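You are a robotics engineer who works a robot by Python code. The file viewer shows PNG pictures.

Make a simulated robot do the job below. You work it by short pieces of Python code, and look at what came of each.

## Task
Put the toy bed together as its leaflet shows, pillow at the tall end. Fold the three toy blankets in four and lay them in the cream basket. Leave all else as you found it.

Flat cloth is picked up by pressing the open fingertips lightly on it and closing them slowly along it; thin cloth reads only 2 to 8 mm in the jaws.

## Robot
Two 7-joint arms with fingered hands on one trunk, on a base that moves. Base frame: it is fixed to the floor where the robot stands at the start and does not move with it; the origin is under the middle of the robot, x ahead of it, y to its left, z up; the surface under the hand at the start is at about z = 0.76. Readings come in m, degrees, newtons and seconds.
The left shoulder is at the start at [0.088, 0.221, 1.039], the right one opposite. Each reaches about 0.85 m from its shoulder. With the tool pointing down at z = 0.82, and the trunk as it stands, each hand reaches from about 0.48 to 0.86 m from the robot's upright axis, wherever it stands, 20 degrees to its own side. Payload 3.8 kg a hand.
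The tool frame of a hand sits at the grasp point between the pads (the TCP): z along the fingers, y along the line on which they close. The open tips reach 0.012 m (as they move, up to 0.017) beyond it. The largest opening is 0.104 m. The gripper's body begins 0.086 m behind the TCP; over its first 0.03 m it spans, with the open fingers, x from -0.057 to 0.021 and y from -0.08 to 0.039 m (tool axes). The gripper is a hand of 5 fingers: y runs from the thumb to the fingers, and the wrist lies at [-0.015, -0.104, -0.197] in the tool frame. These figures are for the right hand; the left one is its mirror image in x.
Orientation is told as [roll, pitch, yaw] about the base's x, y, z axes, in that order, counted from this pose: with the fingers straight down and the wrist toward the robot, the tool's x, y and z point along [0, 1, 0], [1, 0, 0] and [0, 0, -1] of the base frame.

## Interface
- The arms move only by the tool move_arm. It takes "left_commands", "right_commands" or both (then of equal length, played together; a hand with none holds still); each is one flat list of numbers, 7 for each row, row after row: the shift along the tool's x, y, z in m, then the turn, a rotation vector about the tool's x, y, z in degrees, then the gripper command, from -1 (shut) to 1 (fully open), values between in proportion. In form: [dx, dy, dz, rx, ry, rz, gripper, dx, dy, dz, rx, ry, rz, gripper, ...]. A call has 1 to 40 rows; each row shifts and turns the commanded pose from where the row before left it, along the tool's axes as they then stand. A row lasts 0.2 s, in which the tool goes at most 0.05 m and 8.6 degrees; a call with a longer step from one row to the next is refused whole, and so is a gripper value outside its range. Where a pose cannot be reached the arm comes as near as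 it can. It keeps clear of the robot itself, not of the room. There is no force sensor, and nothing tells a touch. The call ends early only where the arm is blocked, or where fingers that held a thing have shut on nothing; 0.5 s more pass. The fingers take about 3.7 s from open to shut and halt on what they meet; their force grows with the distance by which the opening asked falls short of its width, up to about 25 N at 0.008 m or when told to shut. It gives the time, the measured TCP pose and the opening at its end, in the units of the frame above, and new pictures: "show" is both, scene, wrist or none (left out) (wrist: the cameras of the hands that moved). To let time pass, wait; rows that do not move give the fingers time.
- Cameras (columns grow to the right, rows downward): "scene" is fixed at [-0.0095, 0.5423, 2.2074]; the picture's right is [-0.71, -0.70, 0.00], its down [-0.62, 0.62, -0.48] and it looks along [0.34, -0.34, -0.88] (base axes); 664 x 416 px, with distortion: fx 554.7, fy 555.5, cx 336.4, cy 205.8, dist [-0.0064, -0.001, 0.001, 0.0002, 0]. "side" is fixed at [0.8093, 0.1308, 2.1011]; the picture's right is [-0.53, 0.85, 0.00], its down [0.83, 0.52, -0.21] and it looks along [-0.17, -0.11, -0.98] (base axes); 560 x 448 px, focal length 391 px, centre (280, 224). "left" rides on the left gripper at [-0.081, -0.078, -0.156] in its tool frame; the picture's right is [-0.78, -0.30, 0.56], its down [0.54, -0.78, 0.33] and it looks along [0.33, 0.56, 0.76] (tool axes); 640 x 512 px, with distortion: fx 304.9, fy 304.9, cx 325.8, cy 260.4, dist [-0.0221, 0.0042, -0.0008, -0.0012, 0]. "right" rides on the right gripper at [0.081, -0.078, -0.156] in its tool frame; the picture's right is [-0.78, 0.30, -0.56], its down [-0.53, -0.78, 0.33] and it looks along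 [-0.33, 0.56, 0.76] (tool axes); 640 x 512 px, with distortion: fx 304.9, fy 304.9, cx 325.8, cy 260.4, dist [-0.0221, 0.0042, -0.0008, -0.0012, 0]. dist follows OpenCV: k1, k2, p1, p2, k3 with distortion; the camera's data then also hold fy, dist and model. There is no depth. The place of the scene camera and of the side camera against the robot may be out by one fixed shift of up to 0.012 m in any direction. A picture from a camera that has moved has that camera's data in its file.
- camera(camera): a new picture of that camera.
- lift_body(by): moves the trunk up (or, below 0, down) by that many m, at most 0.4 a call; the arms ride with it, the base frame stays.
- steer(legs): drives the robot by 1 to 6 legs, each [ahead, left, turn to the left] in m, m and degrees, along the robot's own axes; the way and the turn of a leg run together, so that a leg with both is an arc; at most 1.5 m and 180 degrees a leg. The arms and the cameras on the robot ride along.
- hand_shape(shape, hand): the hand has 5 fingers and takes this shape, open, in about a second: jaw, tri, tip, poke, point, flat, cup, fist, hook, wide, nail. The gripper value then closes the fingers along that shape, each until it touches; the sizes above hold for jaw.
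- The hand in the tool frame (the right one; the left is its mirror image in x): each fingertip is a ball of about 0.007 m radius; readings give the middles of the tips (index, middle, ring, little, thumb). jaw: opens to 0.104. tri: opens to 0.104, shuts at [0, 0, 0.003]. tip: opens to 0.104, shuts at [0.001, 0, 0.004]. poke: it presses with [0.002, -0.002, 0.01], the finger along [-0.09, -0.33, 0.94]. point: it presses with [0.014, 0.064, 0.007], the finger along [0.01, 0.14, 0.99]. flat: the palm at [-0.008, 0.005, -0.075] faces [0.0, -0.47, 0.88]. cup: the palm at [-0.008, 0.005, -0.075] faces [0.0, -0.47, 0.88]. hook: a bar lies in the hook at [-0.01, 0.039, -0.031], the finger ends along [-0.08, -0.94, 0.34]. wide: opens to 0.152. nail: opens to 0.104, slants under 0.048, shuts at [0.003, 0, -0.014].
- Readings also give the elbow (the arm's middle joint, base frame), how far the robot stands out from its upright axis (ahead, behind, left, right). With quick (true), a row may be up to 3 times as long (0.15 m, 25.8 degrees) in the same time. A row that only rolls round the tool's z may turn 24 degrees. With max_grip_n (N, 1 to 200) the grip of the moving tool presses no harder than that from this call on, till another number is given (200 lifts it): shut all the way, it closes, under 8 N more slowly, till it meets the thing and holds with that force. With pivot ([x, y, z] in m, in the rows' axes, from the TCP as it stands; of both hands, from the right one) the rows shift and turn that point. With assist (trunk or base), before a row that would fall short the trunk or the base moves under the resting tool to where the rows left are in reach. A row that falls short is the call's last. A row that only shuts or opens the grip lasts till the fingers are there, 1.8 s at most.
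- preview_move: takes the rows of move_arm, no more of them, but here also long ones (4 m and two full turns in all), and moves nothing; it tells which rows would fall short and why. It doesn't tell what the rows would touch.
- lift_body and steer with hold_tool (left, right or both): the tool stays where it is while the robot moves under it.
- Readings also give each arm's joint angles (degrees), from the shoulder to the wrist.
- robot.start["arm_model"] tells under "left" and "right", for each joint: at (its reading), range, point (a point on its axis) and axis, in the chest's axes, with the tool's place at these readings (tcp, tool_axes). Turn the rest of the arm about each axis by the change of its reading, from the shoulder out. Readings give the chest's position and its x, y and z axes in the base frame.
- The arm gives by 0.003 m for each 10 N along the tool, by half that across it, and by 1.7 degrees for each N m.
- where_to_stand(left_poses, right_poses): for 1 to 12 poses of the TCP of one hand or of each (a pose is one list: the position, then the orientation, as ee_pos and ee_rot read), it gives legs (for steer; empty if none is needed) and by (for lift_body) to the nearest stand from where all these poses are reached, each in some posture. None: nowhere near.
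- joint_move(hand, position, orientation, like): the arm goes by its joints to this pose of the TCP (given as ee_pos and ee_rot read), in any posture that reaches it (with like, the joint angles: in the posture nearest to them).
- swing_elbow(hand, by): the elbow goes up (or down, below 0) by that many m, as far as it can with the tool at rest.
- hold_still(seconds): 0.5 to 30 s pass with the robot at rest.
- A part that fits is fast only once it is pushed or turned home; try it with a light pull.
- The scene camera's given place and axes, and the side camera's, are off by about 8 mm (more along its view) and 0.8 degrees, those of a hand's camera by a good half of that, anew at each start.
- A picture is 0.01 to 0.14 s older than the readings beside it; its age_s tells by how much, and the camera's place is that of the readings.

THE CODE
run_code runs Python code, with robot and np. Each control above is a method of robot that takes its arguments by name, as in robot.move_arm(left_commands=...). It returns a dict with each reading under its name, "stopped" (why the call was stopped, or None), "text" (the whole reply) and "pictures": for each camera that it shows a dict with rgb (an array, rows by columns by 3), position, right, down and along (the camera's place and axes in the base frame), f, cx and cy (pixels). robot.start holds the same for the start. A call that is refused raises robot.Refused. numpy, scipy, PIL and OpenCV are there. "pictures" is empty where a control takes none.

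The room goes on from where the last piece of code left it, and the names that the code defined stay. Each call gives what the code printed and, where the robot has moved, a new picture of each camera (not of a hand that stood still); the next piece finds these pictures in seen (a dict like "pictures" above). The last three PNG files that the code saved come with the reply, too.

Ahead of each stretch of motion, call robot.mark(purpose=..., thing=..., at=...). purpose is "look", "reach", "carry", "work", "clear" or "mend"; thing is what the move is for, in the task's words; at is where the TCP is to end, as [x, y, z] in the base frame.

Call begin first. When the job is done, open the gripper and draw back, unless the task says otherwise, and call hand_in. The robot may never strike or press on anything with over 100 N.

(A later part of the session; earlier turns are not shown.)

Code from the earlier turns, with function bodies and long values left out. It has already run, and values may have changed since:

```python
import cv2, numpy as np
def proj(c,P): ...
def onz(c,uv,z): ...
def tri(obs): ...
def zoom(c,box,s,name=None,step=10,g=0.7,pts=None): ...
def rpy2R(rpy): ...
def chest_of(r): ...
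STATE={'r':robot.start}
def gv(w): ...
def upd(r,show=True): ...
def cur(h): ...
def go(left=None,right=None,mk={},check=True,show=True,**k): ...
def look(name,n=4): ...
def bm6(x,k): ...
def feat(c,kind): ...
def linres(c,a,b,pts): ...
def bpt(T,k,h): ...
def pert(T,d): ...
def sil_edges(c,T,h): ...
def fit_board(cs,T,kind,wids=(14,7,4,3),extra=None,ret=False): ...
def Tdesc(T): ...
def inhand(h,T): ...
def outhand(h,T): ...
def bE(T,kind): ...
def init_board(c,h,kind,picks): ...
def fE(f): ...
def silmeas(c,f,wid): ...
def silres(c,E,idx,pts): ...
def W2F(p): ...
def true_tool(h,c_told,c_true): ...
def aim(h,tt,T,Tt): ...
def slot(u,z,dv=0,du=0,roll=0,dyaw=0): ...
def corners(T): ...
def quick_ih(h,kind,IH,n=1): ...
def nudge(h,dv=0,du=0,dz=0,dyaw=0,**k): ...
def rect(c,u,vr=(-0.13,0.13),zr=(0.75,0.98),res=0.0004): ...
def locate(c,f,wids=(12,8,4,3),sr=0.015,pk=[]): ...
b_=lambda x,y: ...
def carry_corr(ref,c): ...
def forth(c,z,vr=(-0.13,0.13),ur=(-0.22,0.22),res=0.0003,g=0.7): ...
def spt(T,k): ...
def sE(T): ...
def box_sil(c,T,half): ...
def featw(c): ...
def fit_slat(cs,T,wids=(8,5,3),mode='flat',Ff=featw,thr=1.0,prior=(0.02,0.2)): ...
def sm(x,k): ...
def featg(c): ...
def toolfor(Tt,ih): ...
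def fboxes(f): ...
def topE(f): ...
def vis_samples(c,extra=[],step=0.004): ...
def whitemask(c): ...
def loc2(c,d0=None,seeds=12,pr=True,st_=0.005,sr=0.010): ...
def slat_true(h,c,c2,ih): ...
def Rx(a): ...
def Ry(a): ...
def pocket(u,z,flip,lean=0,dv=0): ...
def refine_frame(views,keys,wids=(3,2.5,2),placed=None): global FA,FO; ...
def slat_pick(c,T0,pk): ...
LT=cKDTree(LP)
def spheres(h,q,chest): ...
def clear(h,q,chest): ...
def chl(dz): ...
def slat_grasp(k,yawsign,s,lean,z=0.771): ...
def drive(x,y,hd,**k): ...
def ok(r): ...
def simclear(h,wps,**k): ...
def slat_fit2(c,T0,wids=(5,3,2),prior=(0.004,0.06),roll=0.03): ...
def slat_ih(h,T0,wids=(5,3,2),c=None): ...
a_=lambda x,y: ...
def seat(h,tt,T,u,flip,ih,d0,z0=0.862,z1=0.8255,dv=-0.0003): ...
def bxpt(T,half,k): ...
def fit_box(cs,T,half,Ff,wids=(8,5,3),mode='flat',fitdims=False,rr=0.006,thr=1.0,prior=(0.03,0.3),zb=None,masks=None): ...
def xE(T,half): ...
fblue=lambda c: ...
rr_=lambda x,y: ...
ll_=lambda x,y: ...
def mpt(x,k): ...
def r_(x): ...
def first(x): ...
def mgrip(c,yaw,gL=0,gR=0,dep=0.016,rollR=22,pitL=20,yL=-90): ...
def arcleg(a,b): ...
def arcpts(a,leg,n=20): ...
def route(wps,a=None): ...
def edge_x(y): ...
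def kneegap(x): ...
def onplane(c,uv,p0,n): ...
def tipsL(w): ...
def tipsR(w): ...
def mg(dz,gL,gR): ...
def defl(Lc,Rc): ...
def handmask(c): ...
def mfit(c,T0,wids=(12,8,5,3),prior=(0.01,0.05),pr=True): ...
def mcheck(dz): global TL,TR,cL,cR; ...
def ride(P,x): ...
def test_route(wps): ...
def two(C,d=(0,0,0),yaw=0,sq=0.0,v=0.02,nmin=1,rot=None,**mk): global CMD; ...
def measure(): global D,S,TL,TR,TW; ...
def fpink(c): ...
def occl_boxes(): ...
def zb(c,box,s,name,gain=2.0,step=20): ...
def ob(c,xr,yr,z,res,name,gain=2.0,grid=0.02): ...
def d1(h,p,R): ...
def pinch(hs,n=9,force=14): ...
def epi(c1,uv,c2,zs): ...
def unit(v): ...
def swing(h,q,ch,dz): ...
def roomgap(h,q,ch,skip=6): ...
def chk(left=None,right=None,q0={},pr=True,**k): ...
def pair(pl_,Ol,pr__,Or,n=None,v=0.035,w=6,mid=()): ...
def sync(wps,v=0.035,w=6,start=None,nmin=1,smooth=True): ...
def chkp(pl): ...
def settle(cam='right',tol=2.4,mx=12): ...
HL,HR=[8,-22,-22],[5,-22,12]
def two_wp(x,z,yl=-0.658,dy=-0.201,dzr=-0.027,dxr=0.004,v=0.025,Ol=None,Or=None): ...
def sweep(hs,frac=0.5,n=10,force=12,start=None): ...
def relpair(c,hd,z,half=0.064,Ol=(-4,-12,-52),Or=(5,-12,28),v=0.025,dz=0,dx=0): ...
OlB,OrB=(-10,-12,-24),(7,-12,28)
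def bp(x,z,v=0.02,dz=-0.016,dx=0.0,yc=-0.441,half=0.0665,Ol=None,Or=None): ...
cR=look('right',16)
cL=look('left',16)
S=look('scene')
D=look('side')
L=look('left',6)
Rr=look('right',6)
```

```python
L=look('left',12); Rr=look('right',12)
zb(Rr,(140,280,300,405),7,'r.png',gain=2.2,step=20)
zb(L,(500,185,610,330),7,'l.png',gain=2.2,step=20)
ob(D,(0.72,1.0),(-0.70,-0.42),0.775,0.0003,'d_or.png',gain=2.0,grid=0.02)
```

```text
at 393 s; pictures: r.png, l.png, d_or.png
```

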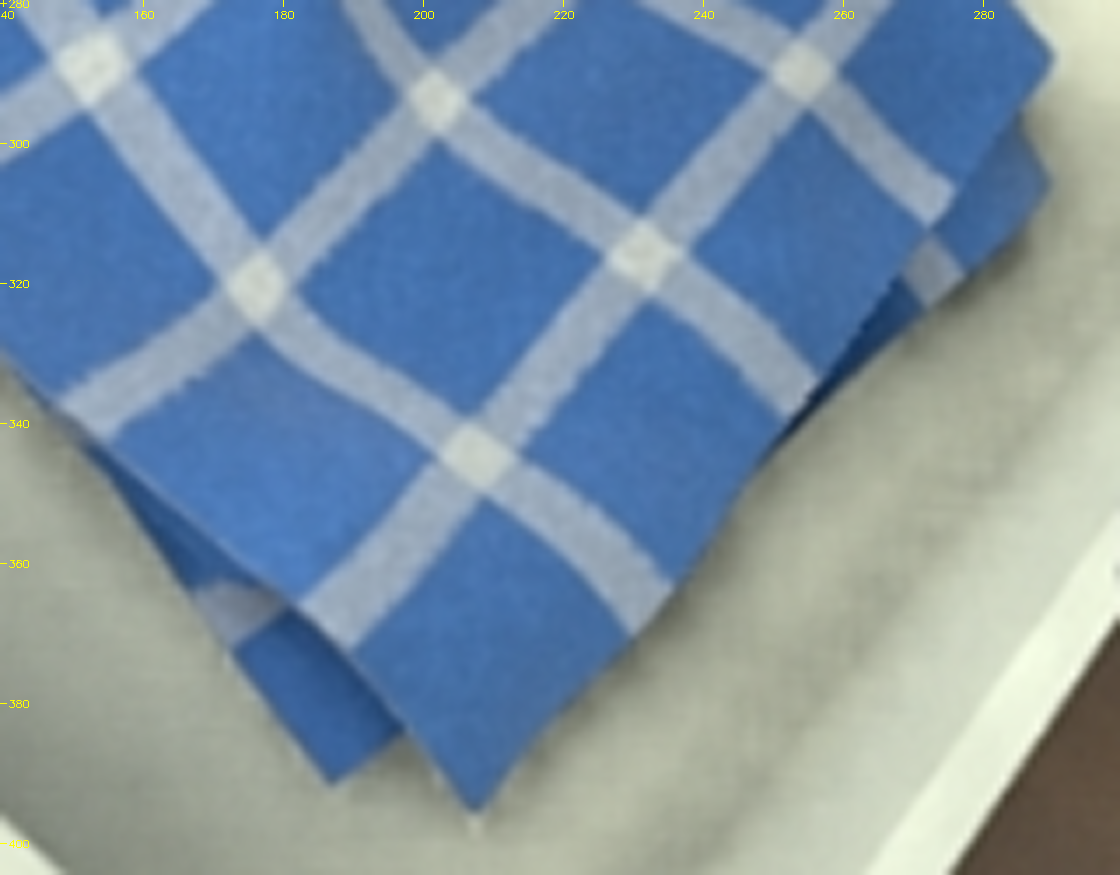

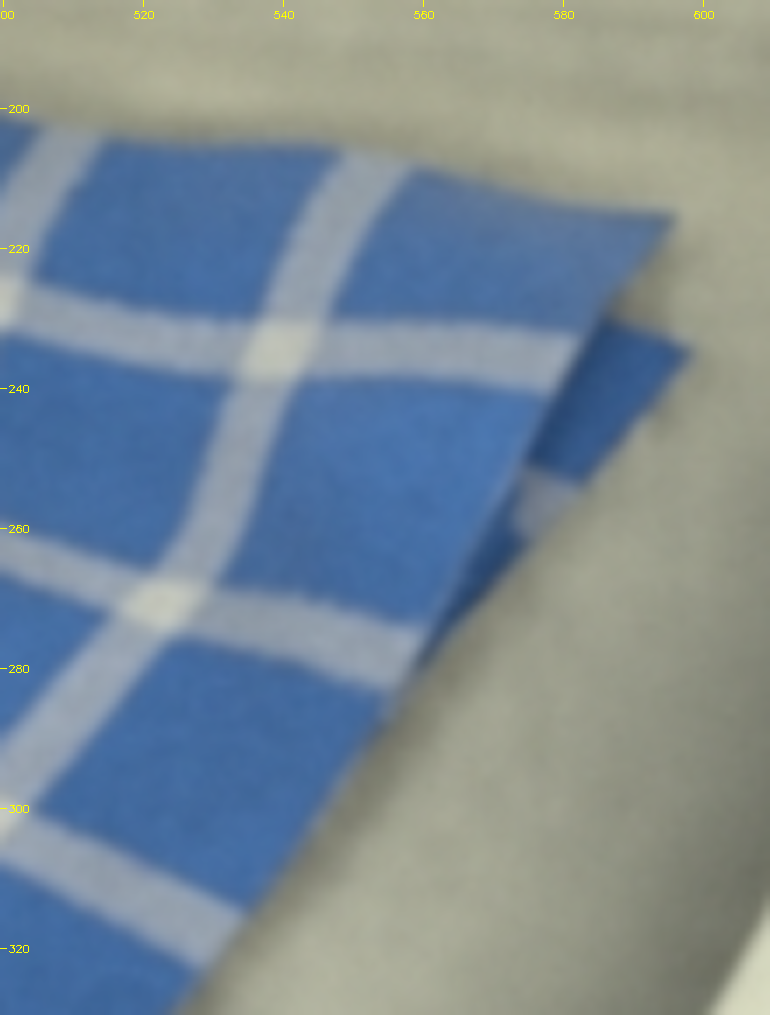

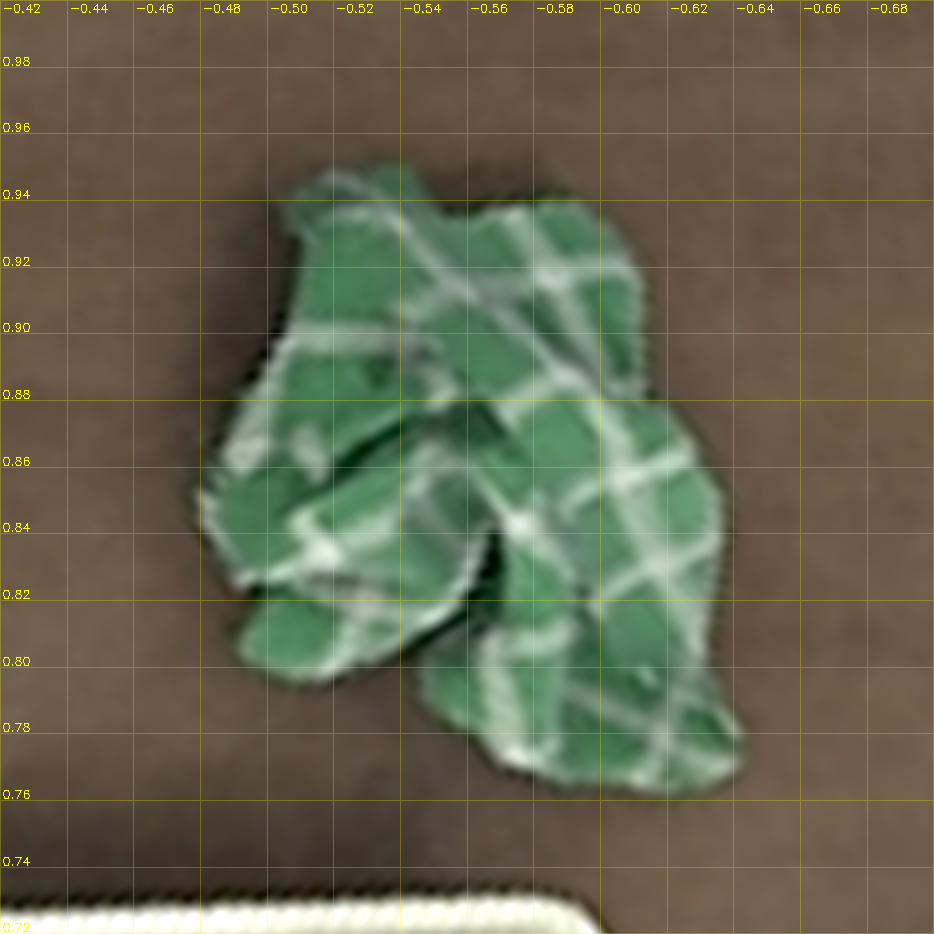

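```python
prs=[((207,345),(539,235)),((176,320),(523,271)),((153,289),(497,303)),((131,248),(469,333)),((231,316),(498,228)),((202,294),(483,260)),((186,262),(459,280)),((165,230),(435,306)),((255,290),(459,220)),((226,272),(449,252)),((192,213),(401,287)),((207.5,396),(596,215)),((187,391.5),(598.5,235))]
for a,b in prs:
    p,e=tri([(Rr,a),(L,b)]); print(a,b,p.round(4),e)
print(OlB,OrB,HL,HR)
```

```text
(207, 345) (539, 235) [ 0.5155 -0.5087  0.7756] [[1.8, -1.5], [2.2, 1.1]]
(176, 320) (523, 271) [ 0.5116 -0.4712  0.7733] [[1.4, -1.0], [1.6, 0.9]]
(153, 289) (497, 303) [ 0.5163 -0.4339  0.7727] [[0.9, -0.6], [0.9, 0.6]]
(131, 248) (469, 333) [ 0.5181 -0.3951  0.7902] [[-1.6, 0.8], [-1.4, -1.1]]
(231, 316) (498, 228) [ 0.5519 -0.5033  0.7787] [[1.0, -0.8], [1.2, 0.7]]
(202, 294) (483, 260) [ 0.5471 -0.4665  0.7771] [[1.3, -1.0], [1.4, 0.9]]
(186, 262) (459, 280) [ 0.5494 -0.434   0.7928] [[0.6, -0.4], [0.6, 0.4]]
(165, 230) (435, 306) [ 0.5501 -0.3994  0.8035] [[-0.0, 0.0], [-0.0, -0.0]]
(255, 290) (459, 220) [ 0.5938 -0.4993  0.7808] [[0.7, -0.6], [0.8, 0.5]]
(226, 272) (449, 252) [ 0.5855 -0.4624  0.7761] [[0.4, -0.3], [0.5, 0.3]]
(192, 213) (401, 287) [ 0.5847 -0.3982  0.8111] [[2.0, -1.5], [2.1, 1.5]]
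(207.5, 396) (596, 215) [ 0.4857 -0.5428  0.7718] [[2.1, -1.9], [2.9, 1.2]]
(187, 391.5) (598.5, 235) [ 0.4775 -0.527   0.7675] [[1.9, -1.6], [2.5, 1.1]]
(-10, -12, -24) (7, -12, 28) [8, -22, -22] [5, -22, 12]
at 393 s; pictures: none, as the robot has not moved
```

```python
wl=[([0.568,-0.388,0.835],[0,-3,-18],gv(0.044),0.04),([0.57,-0.39,0.791],[0,-2,-18],gv(0.044),0.014)]
chk(left=wl)
robot.mark(purpose='work',thing='blue toy blanket (pat the fold flat)',at=[0.57,-0.39,0.791])
r=go(left=wl,show=False)
d1('left',np.array(wl[-1][0]),rpy2R(wl[-1][1]))
L=look('left',4); Rr=look('right',4)
zb(L,(240,120,640,440),3,'l.png',gain=1.8,step=40)
zb(Rr,(0,100,400,420),3,'r.png',gain=1.8,step=40)
```

```text
7 rows; gaps L,R,between, -err [ 0.07   0.196  0.075 -0.   ] {'left': ([97.0, 42.0, -90.0, 113.0, 48.0, -65.0, 60.0], [0.33, -0.04, 1.0])}
7 rows: ['every row is in reach']
left dp [ 0.8  0.5 -0.6] dR [ 0.3 -0.2 -0.1] w 0.0436 tips [[-9.7, 28.7, 4.4], [-0.2, -29.9, 2.8]]
at 395 s; pictures: scene, left, side, l.png, r.png
```

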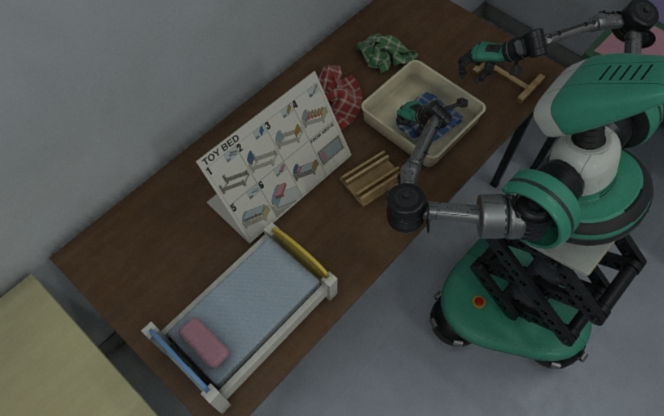

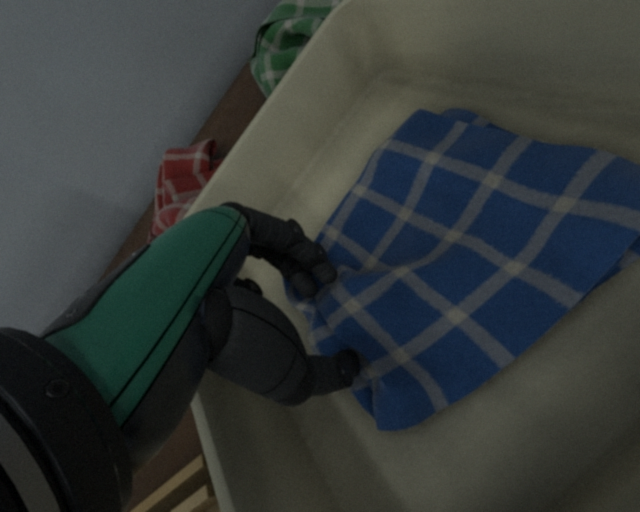

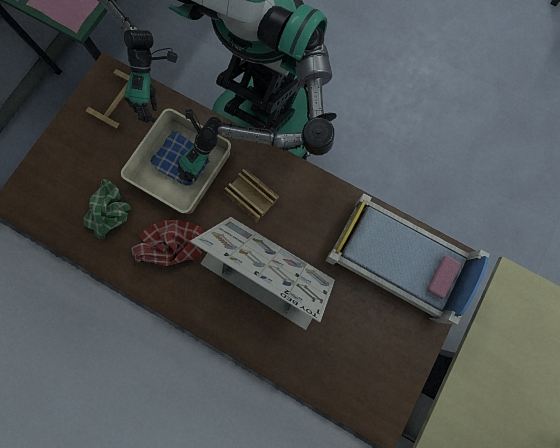

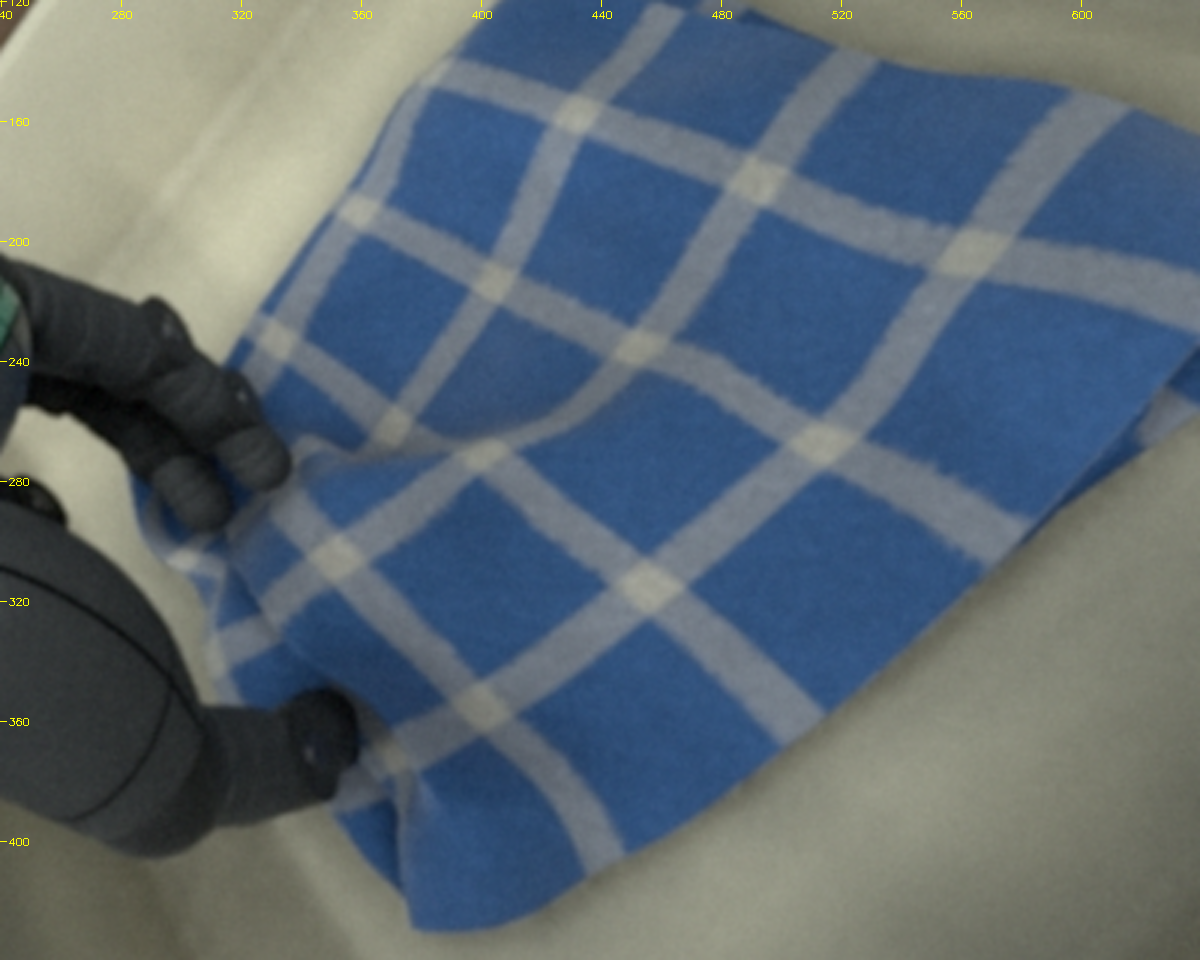

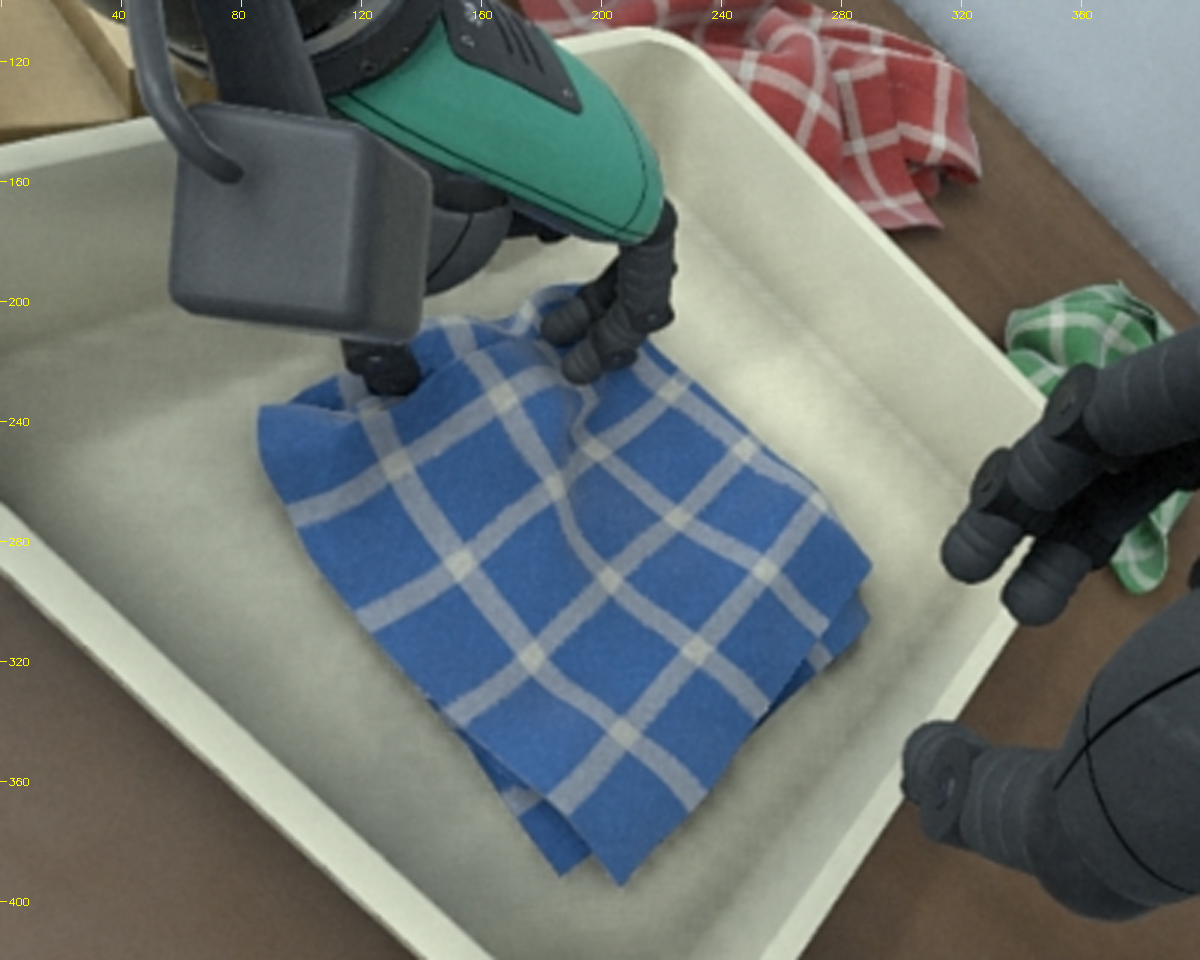

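```python
wl=[([0.57,-0.388,0.83],[0,-3,-18],gv(0.044),0.025),([0.57,-0.32,0.95],[0,-12,-18],gv(0.044),0.04)]
chk(left=wl)
robot.mark(purpose='clear',thing='blue toy blanket',at=wl[-1][0])
r=go(left=wl,show=False)
L=look('left',6); Rr=look('right',6)
zb(L,(240,120,640,440),3,'l.png',gain=1.8,step=40)
zb(Rr,(0,100,400,420),3,'r.png',gain=1.8,step=40)
legs,pts=route([(0.176,-0.529,-15)]); print(legs)
```

```text
7 rows; gaps L,R,between, -err [ 0.069  0.196  0.075 -0.   ] {'left': ([108.0, 58.0, -78.0, 123.0, 62.0, -67.0, 50.0], [0.27, 0.01, 1.06])}
7 rows: ['every row is in reach']
[[0.16561503774340308, -0.0618240399140306, -17.2]]
at 397 s; pictures: scene, left, side, l.png, r.png
```

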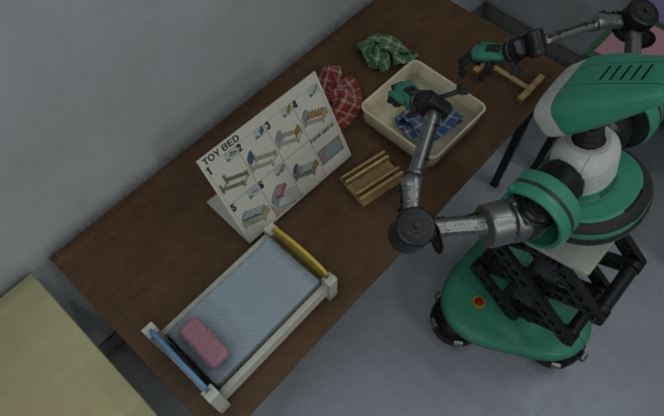

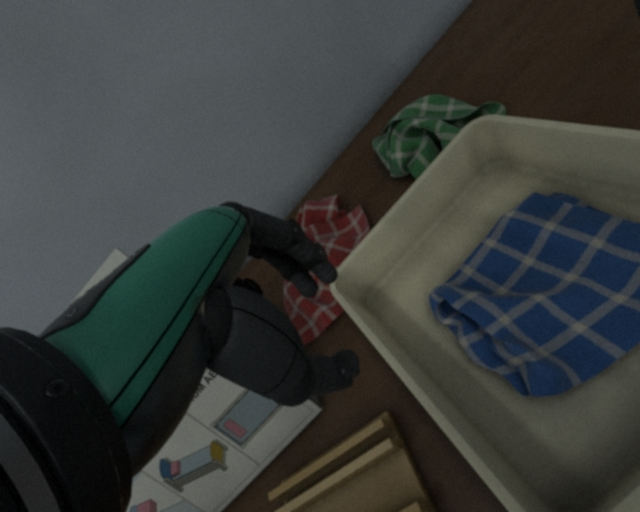

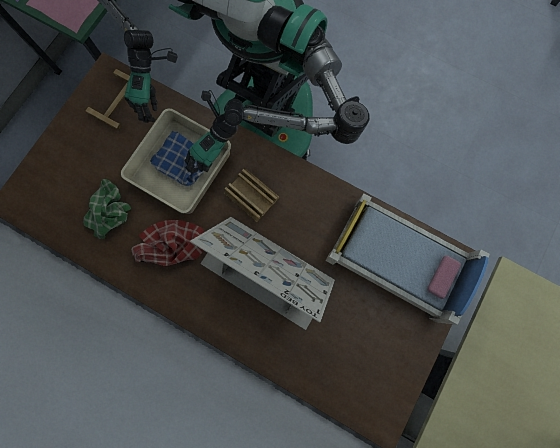

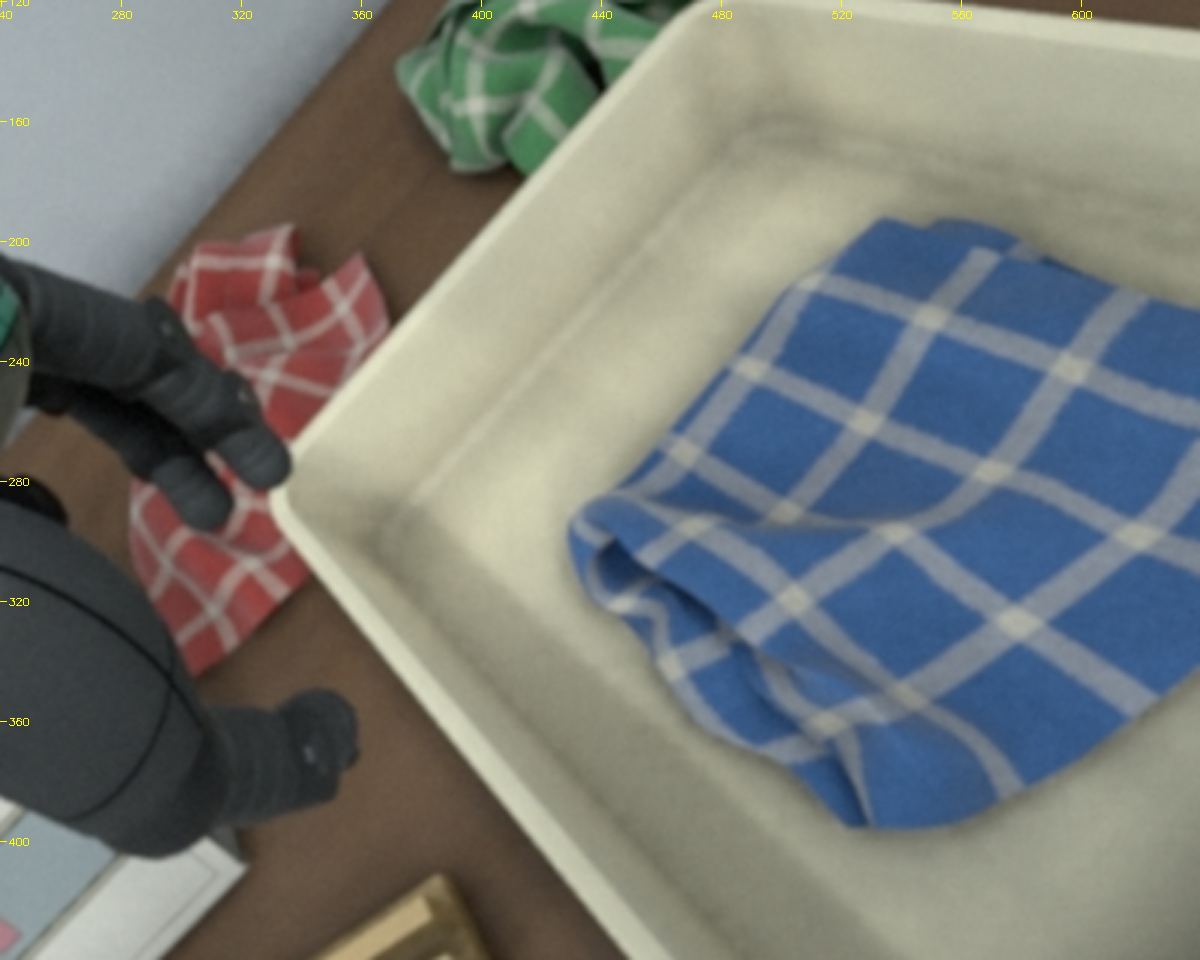

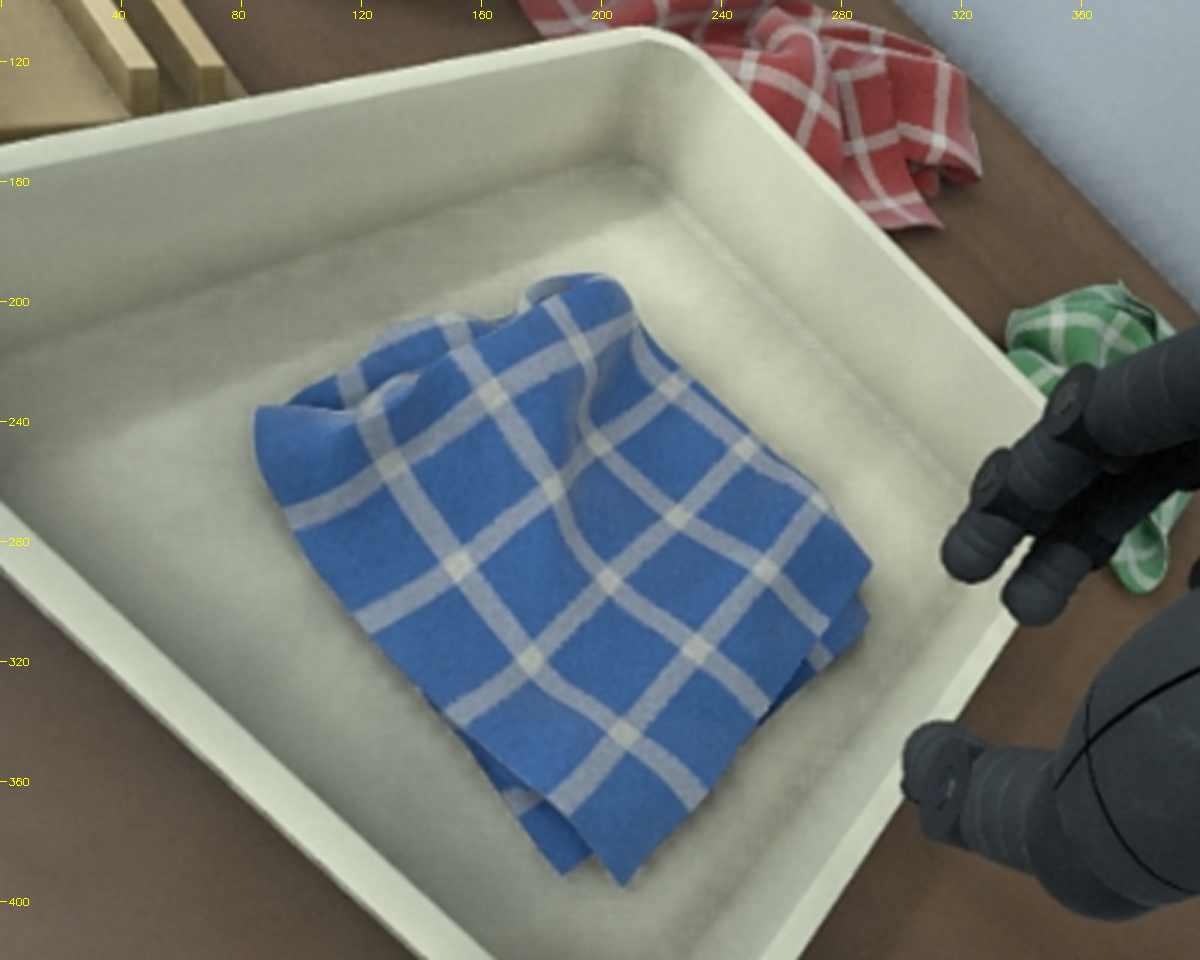

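```python
b0=np.array(STATE['r']['robot x, y, heading']); ch=chest_of(STATE['r'])
print(min(kneegap(x) for x in pts))
for h in('left','right'):
    A,ra=spheres(h,np.array(STATE['r'][h+'_joint angles']),ch)
    print(h,min((LT.query(ride(A,x))[0]-ra).min() for x in pts),(A[:,2]-ra).min(),ride(cur(h)[0][None],pts[-1]).round(3))
robot.mark(purpose='reach',thing='green toy blanket',at=ride(cur('left')[0][None],pts[-1])[0].tolist())
r=upd(robot.steer(legs=legs))
L=look('left',8); Rr=look('right',8)
zb(L,(0,0,640,512),2,'l.png',gain=1.8,step=40)
zb(Rr,(0,0,640,512),2,'r.png',gain=1.8,step=40)
```

```text
-0.02124055087895199
left 0.15589340770814697 0.9492635465107128 [[ 0.74  -0.568  0.95 ]]
right 0.3913206226410665 0.9293017119452481 [[ 0.614 -0.77   0.93 ]]
t 399.6 stopped: None base [0.1782, -0.5282, -15.4] chest [0.2231, -0.5389, 1.0528]
  left [0.7395, -0.5671, 0.9504] [-0.3, -12.0, -35.0] w 0.0436 q [110.9, 58.3, -81.4, 122.8, 63.3, -65.4, 51.0] elb [0.5511, -0.1581, 1.0631]
  right [0.6137, -0.7689, 0.9303] [2.9, -10.3, 3.1] w 0.0284 q [121.9, 68.0, -93.7, 136.8, 65.1, -62.8, 59.5] elb [0.26, -1.0479, 1.079]
at 400 s; pictures: scene, right, left, side, l.png, r.png
```

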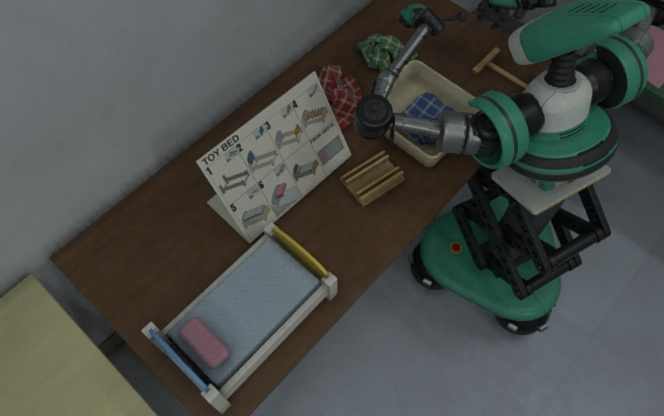

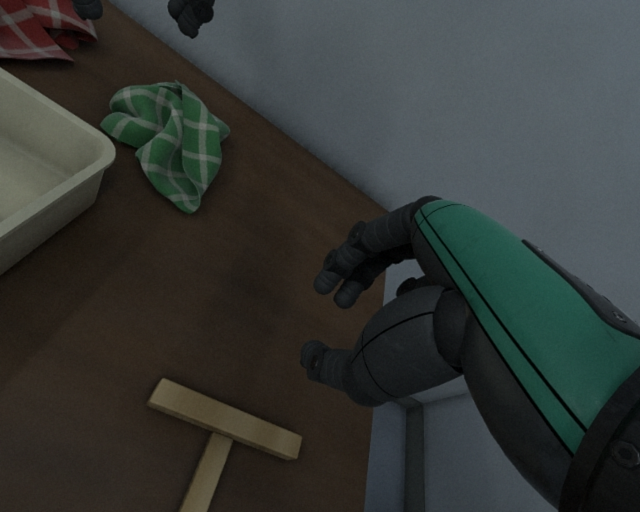

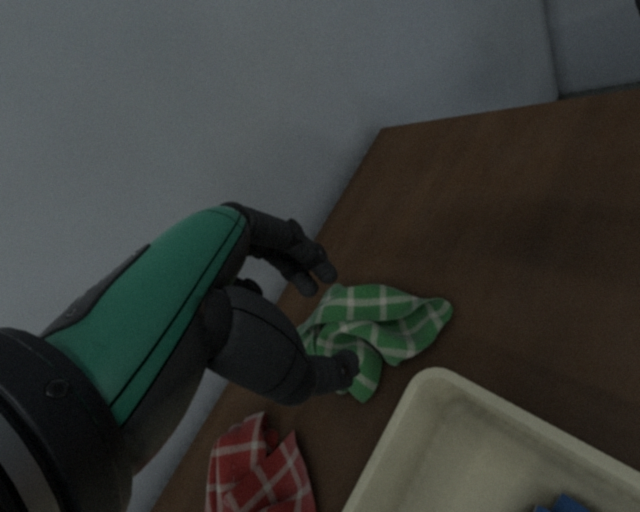

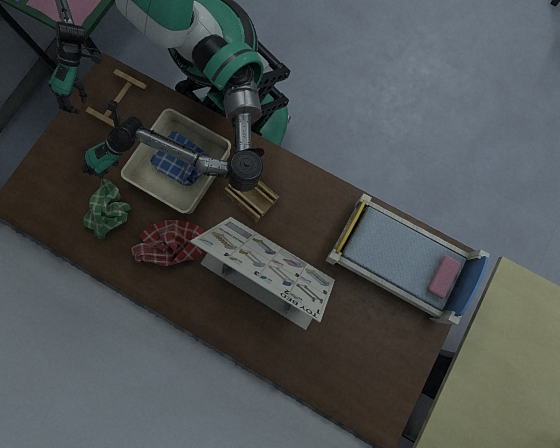

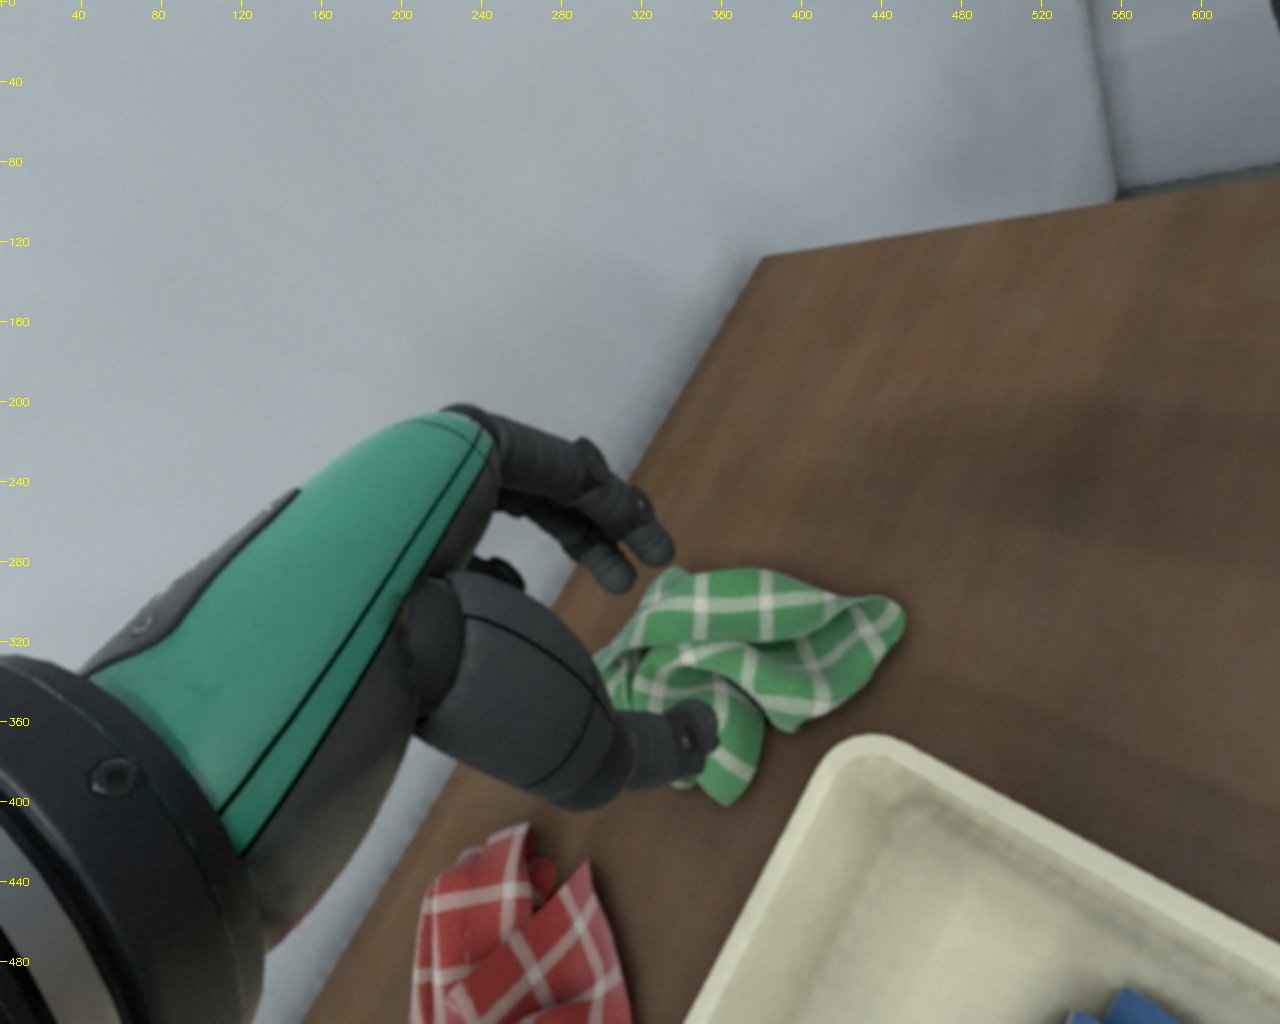

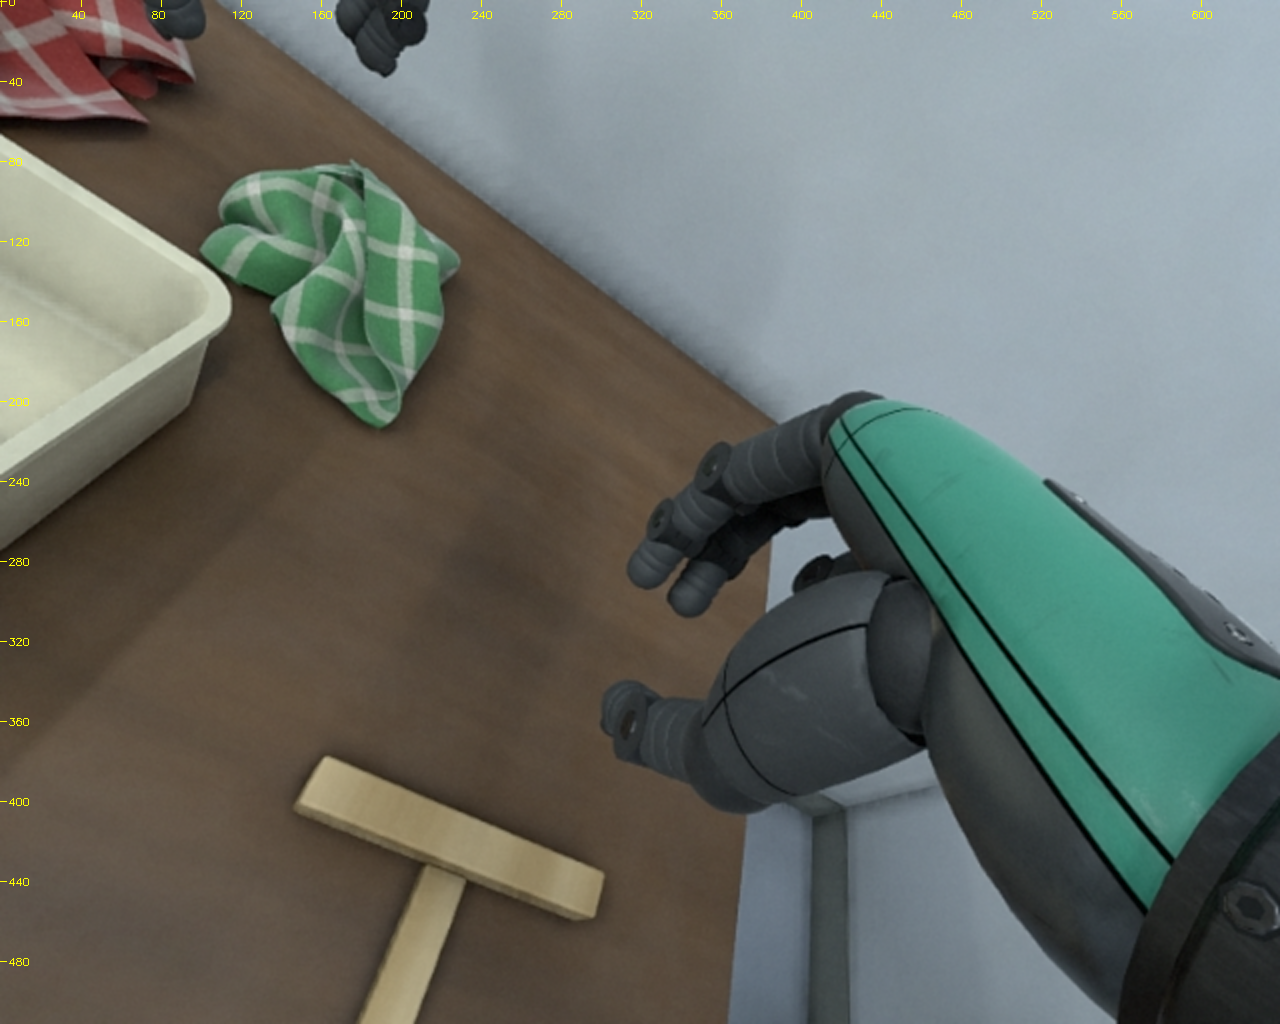

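```python
L=look('left',16); Rr=look('right',16)
zb(L,(285,270,465,415),6,'l.png',gain=2.4,step=20)
zb(Rr,(90,70,240,220),7,'r.png',gain=2.4,step=20)
S=look('scene',16)
zb(S,(345,25,425,80),13,'s.png',gain=2.2,step=10)
```

```text
at 400 s; pictures: l.png, r.png, s.png
```

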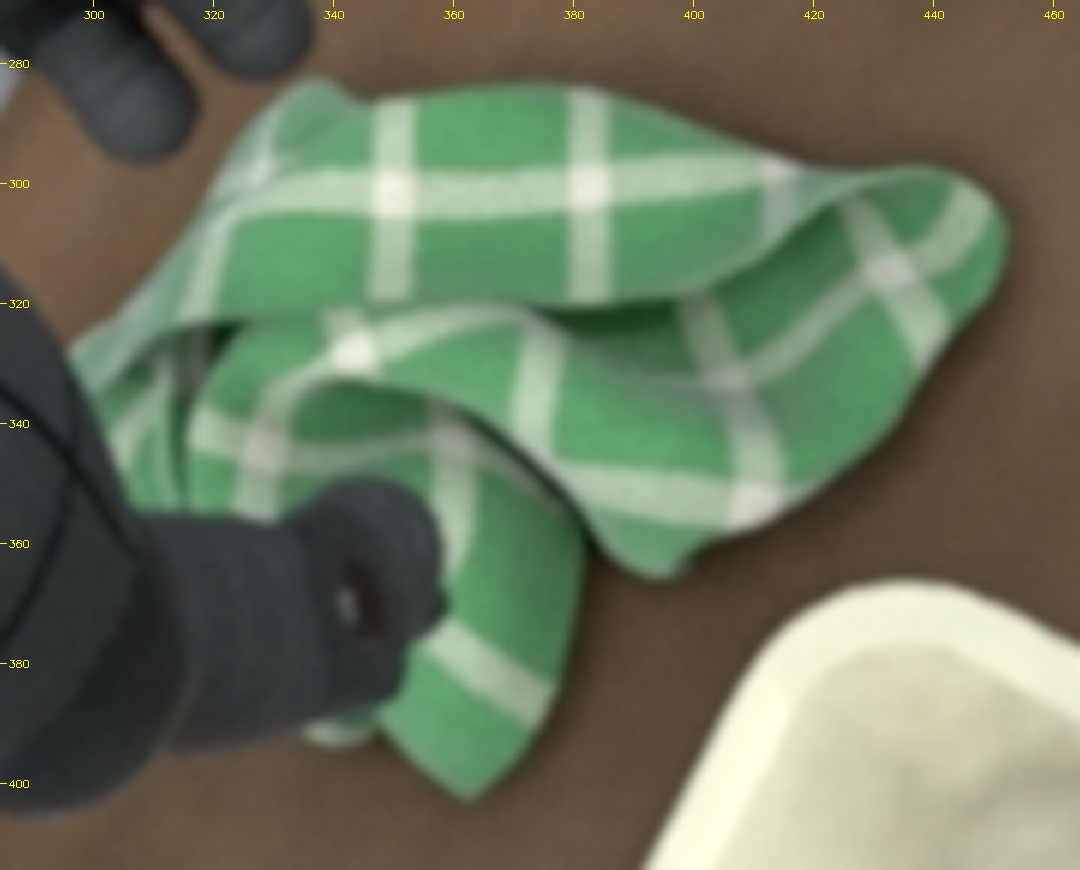

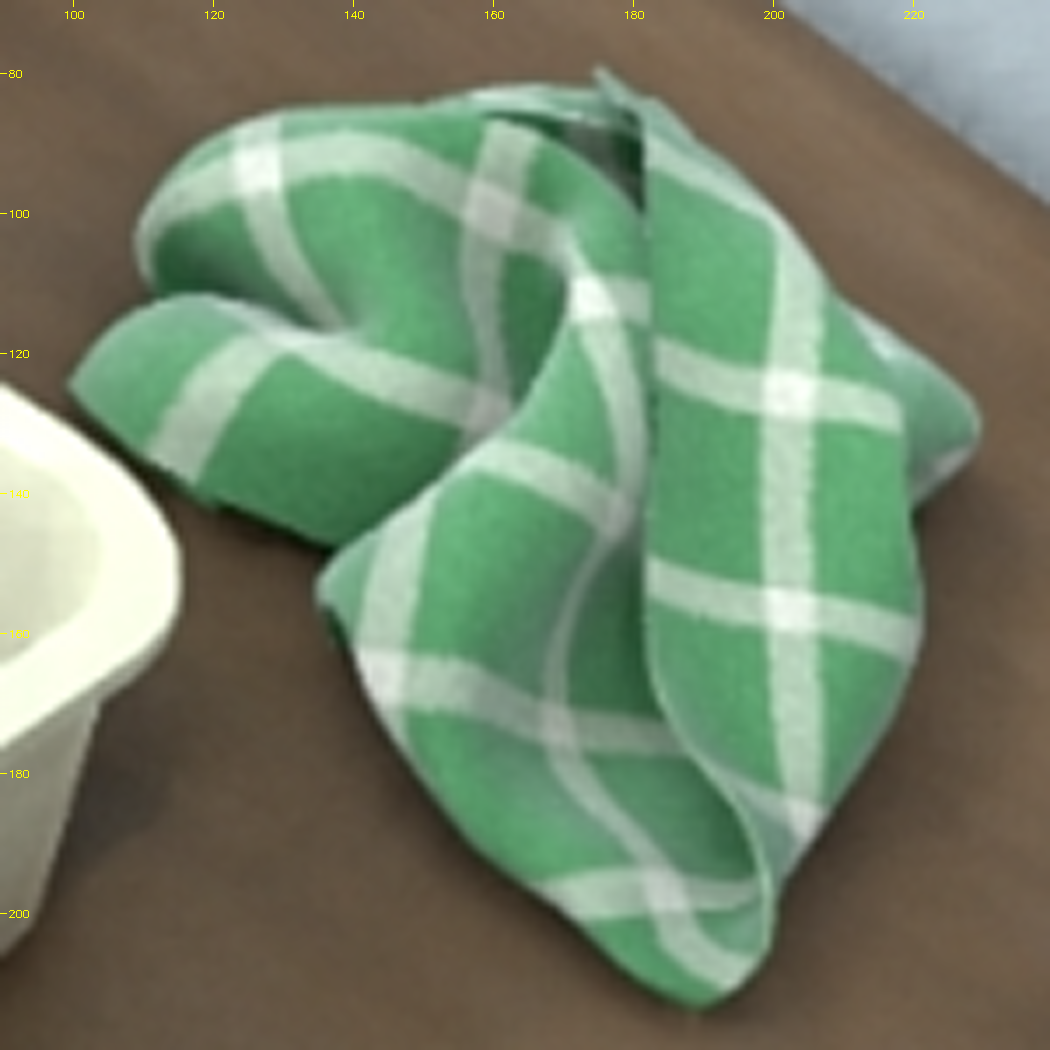

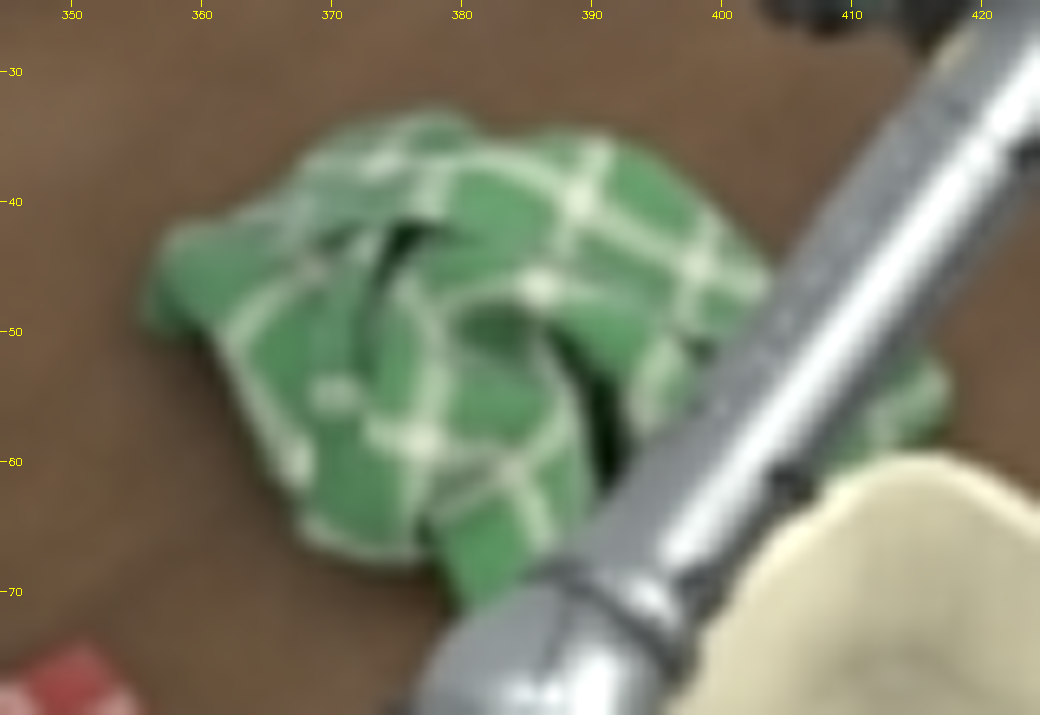

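```python
D=look('side',16)
for a,b in [((181.5,91),(317,323)),((183,121),(349,320)),((182,152.5),(382.5,319.5)),((191,180),(414,310)),((203,126),(350,301.5)),((203,156.5),(382.5,301)),((174,112),(343.5,328)),((184,196),(433,315))]:
    p,e=tri([(Rr,a),(L,b)]); print(a,b,p.round(4),e,proj(D,p).round(1),proj(S,p).round(1))
for z in(0.77,0.78,0.79,0.80,0.81,0.82):
    p=onz(Rr,(175,79),z); print(z,p.round(3),proj(D,p).round(1),proj(S,p).round(1))
zb(D,(78,174,138,244),15,'d.png',gain=2.4,step=5)
```

```text
(181.5, 91) (317, 323) [ 0.8635 -0.5437  0.8317] [[0.6, -0.2], [0.3, 0.6]] [[101.1 210.4]] [[379.2  40.9]]
(183, 121) (349, 320) [ 0.8374 -0.5665  0.8161] [[0.7, -0.3], [0.4, 0.7]] [[102.6 201.7]] [[389.1  44.9]]
(182, 152.5) (382.5, 319.5) [ 0.8117 -0.5869  0.7967] [[1.0, -0.4], [0.5, 1.0]] [[104.9 194.1]] [[398.2  50. ]]
(191, 180) (414, 310) [ 0.7895 -0.6141  0.7876] [[0.2, -0.1], [0.1, 0.2]] [[103.8 185.7]] [[408.   51.2]]
(203, 126) (350, 301.5) [ 0.8489 -0.5856  0.8188] [[0.4, -0.2], [0.2, 0.4]] [[ 95.6 201.4]] [[390.4  39.6]]
(203, 156.5) (382.5, 301) [ 0.8245 -0.6062  0.7986] [[0.2, -0.1], [0.1, 0.2]] [[ 98.  194.1]] [[399.2  44.6]]
(174, 112) (343.5, 328) [ 0.8328 -0.5557  0.8225] [[0.5, -0.2], [0.3, 0.5]] [[105.1 201.8]] [[388.1  45.9]]
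(184, 196) (433, 315) [ 0.772  -0.6193  0.7772] [[0.8, -0.3], [0.5, 0.8]] [[106.9 181.9]] [[412.5  55.2]]
0.77 [ 0.968 -0.482  0.77 ] [[104.6 249.2]] [[343.8  47.4]]
0.78 [ 0.953 -0.489  0.78 ] [[104.4 243.9]] [[348.4  46.5]]
0.79 [ 0.938 -0.497  0.79 ] [[104.1 238.5]] [[353.1  45.6]]
0.8 [ 0.923 -0.504  0.8  ] [[103.8 233.2]] [[357.9  44.7]]
0.81 [ 0.908 -0.511  0.81 ] [[103.6 227.7]] [[362.7  43.8]]
0.82 [ 0.892 -0.518  0.82 ] [[103.3 222.2]] [[367.6  42.9]]
at 400 s; pictures: d.png
```

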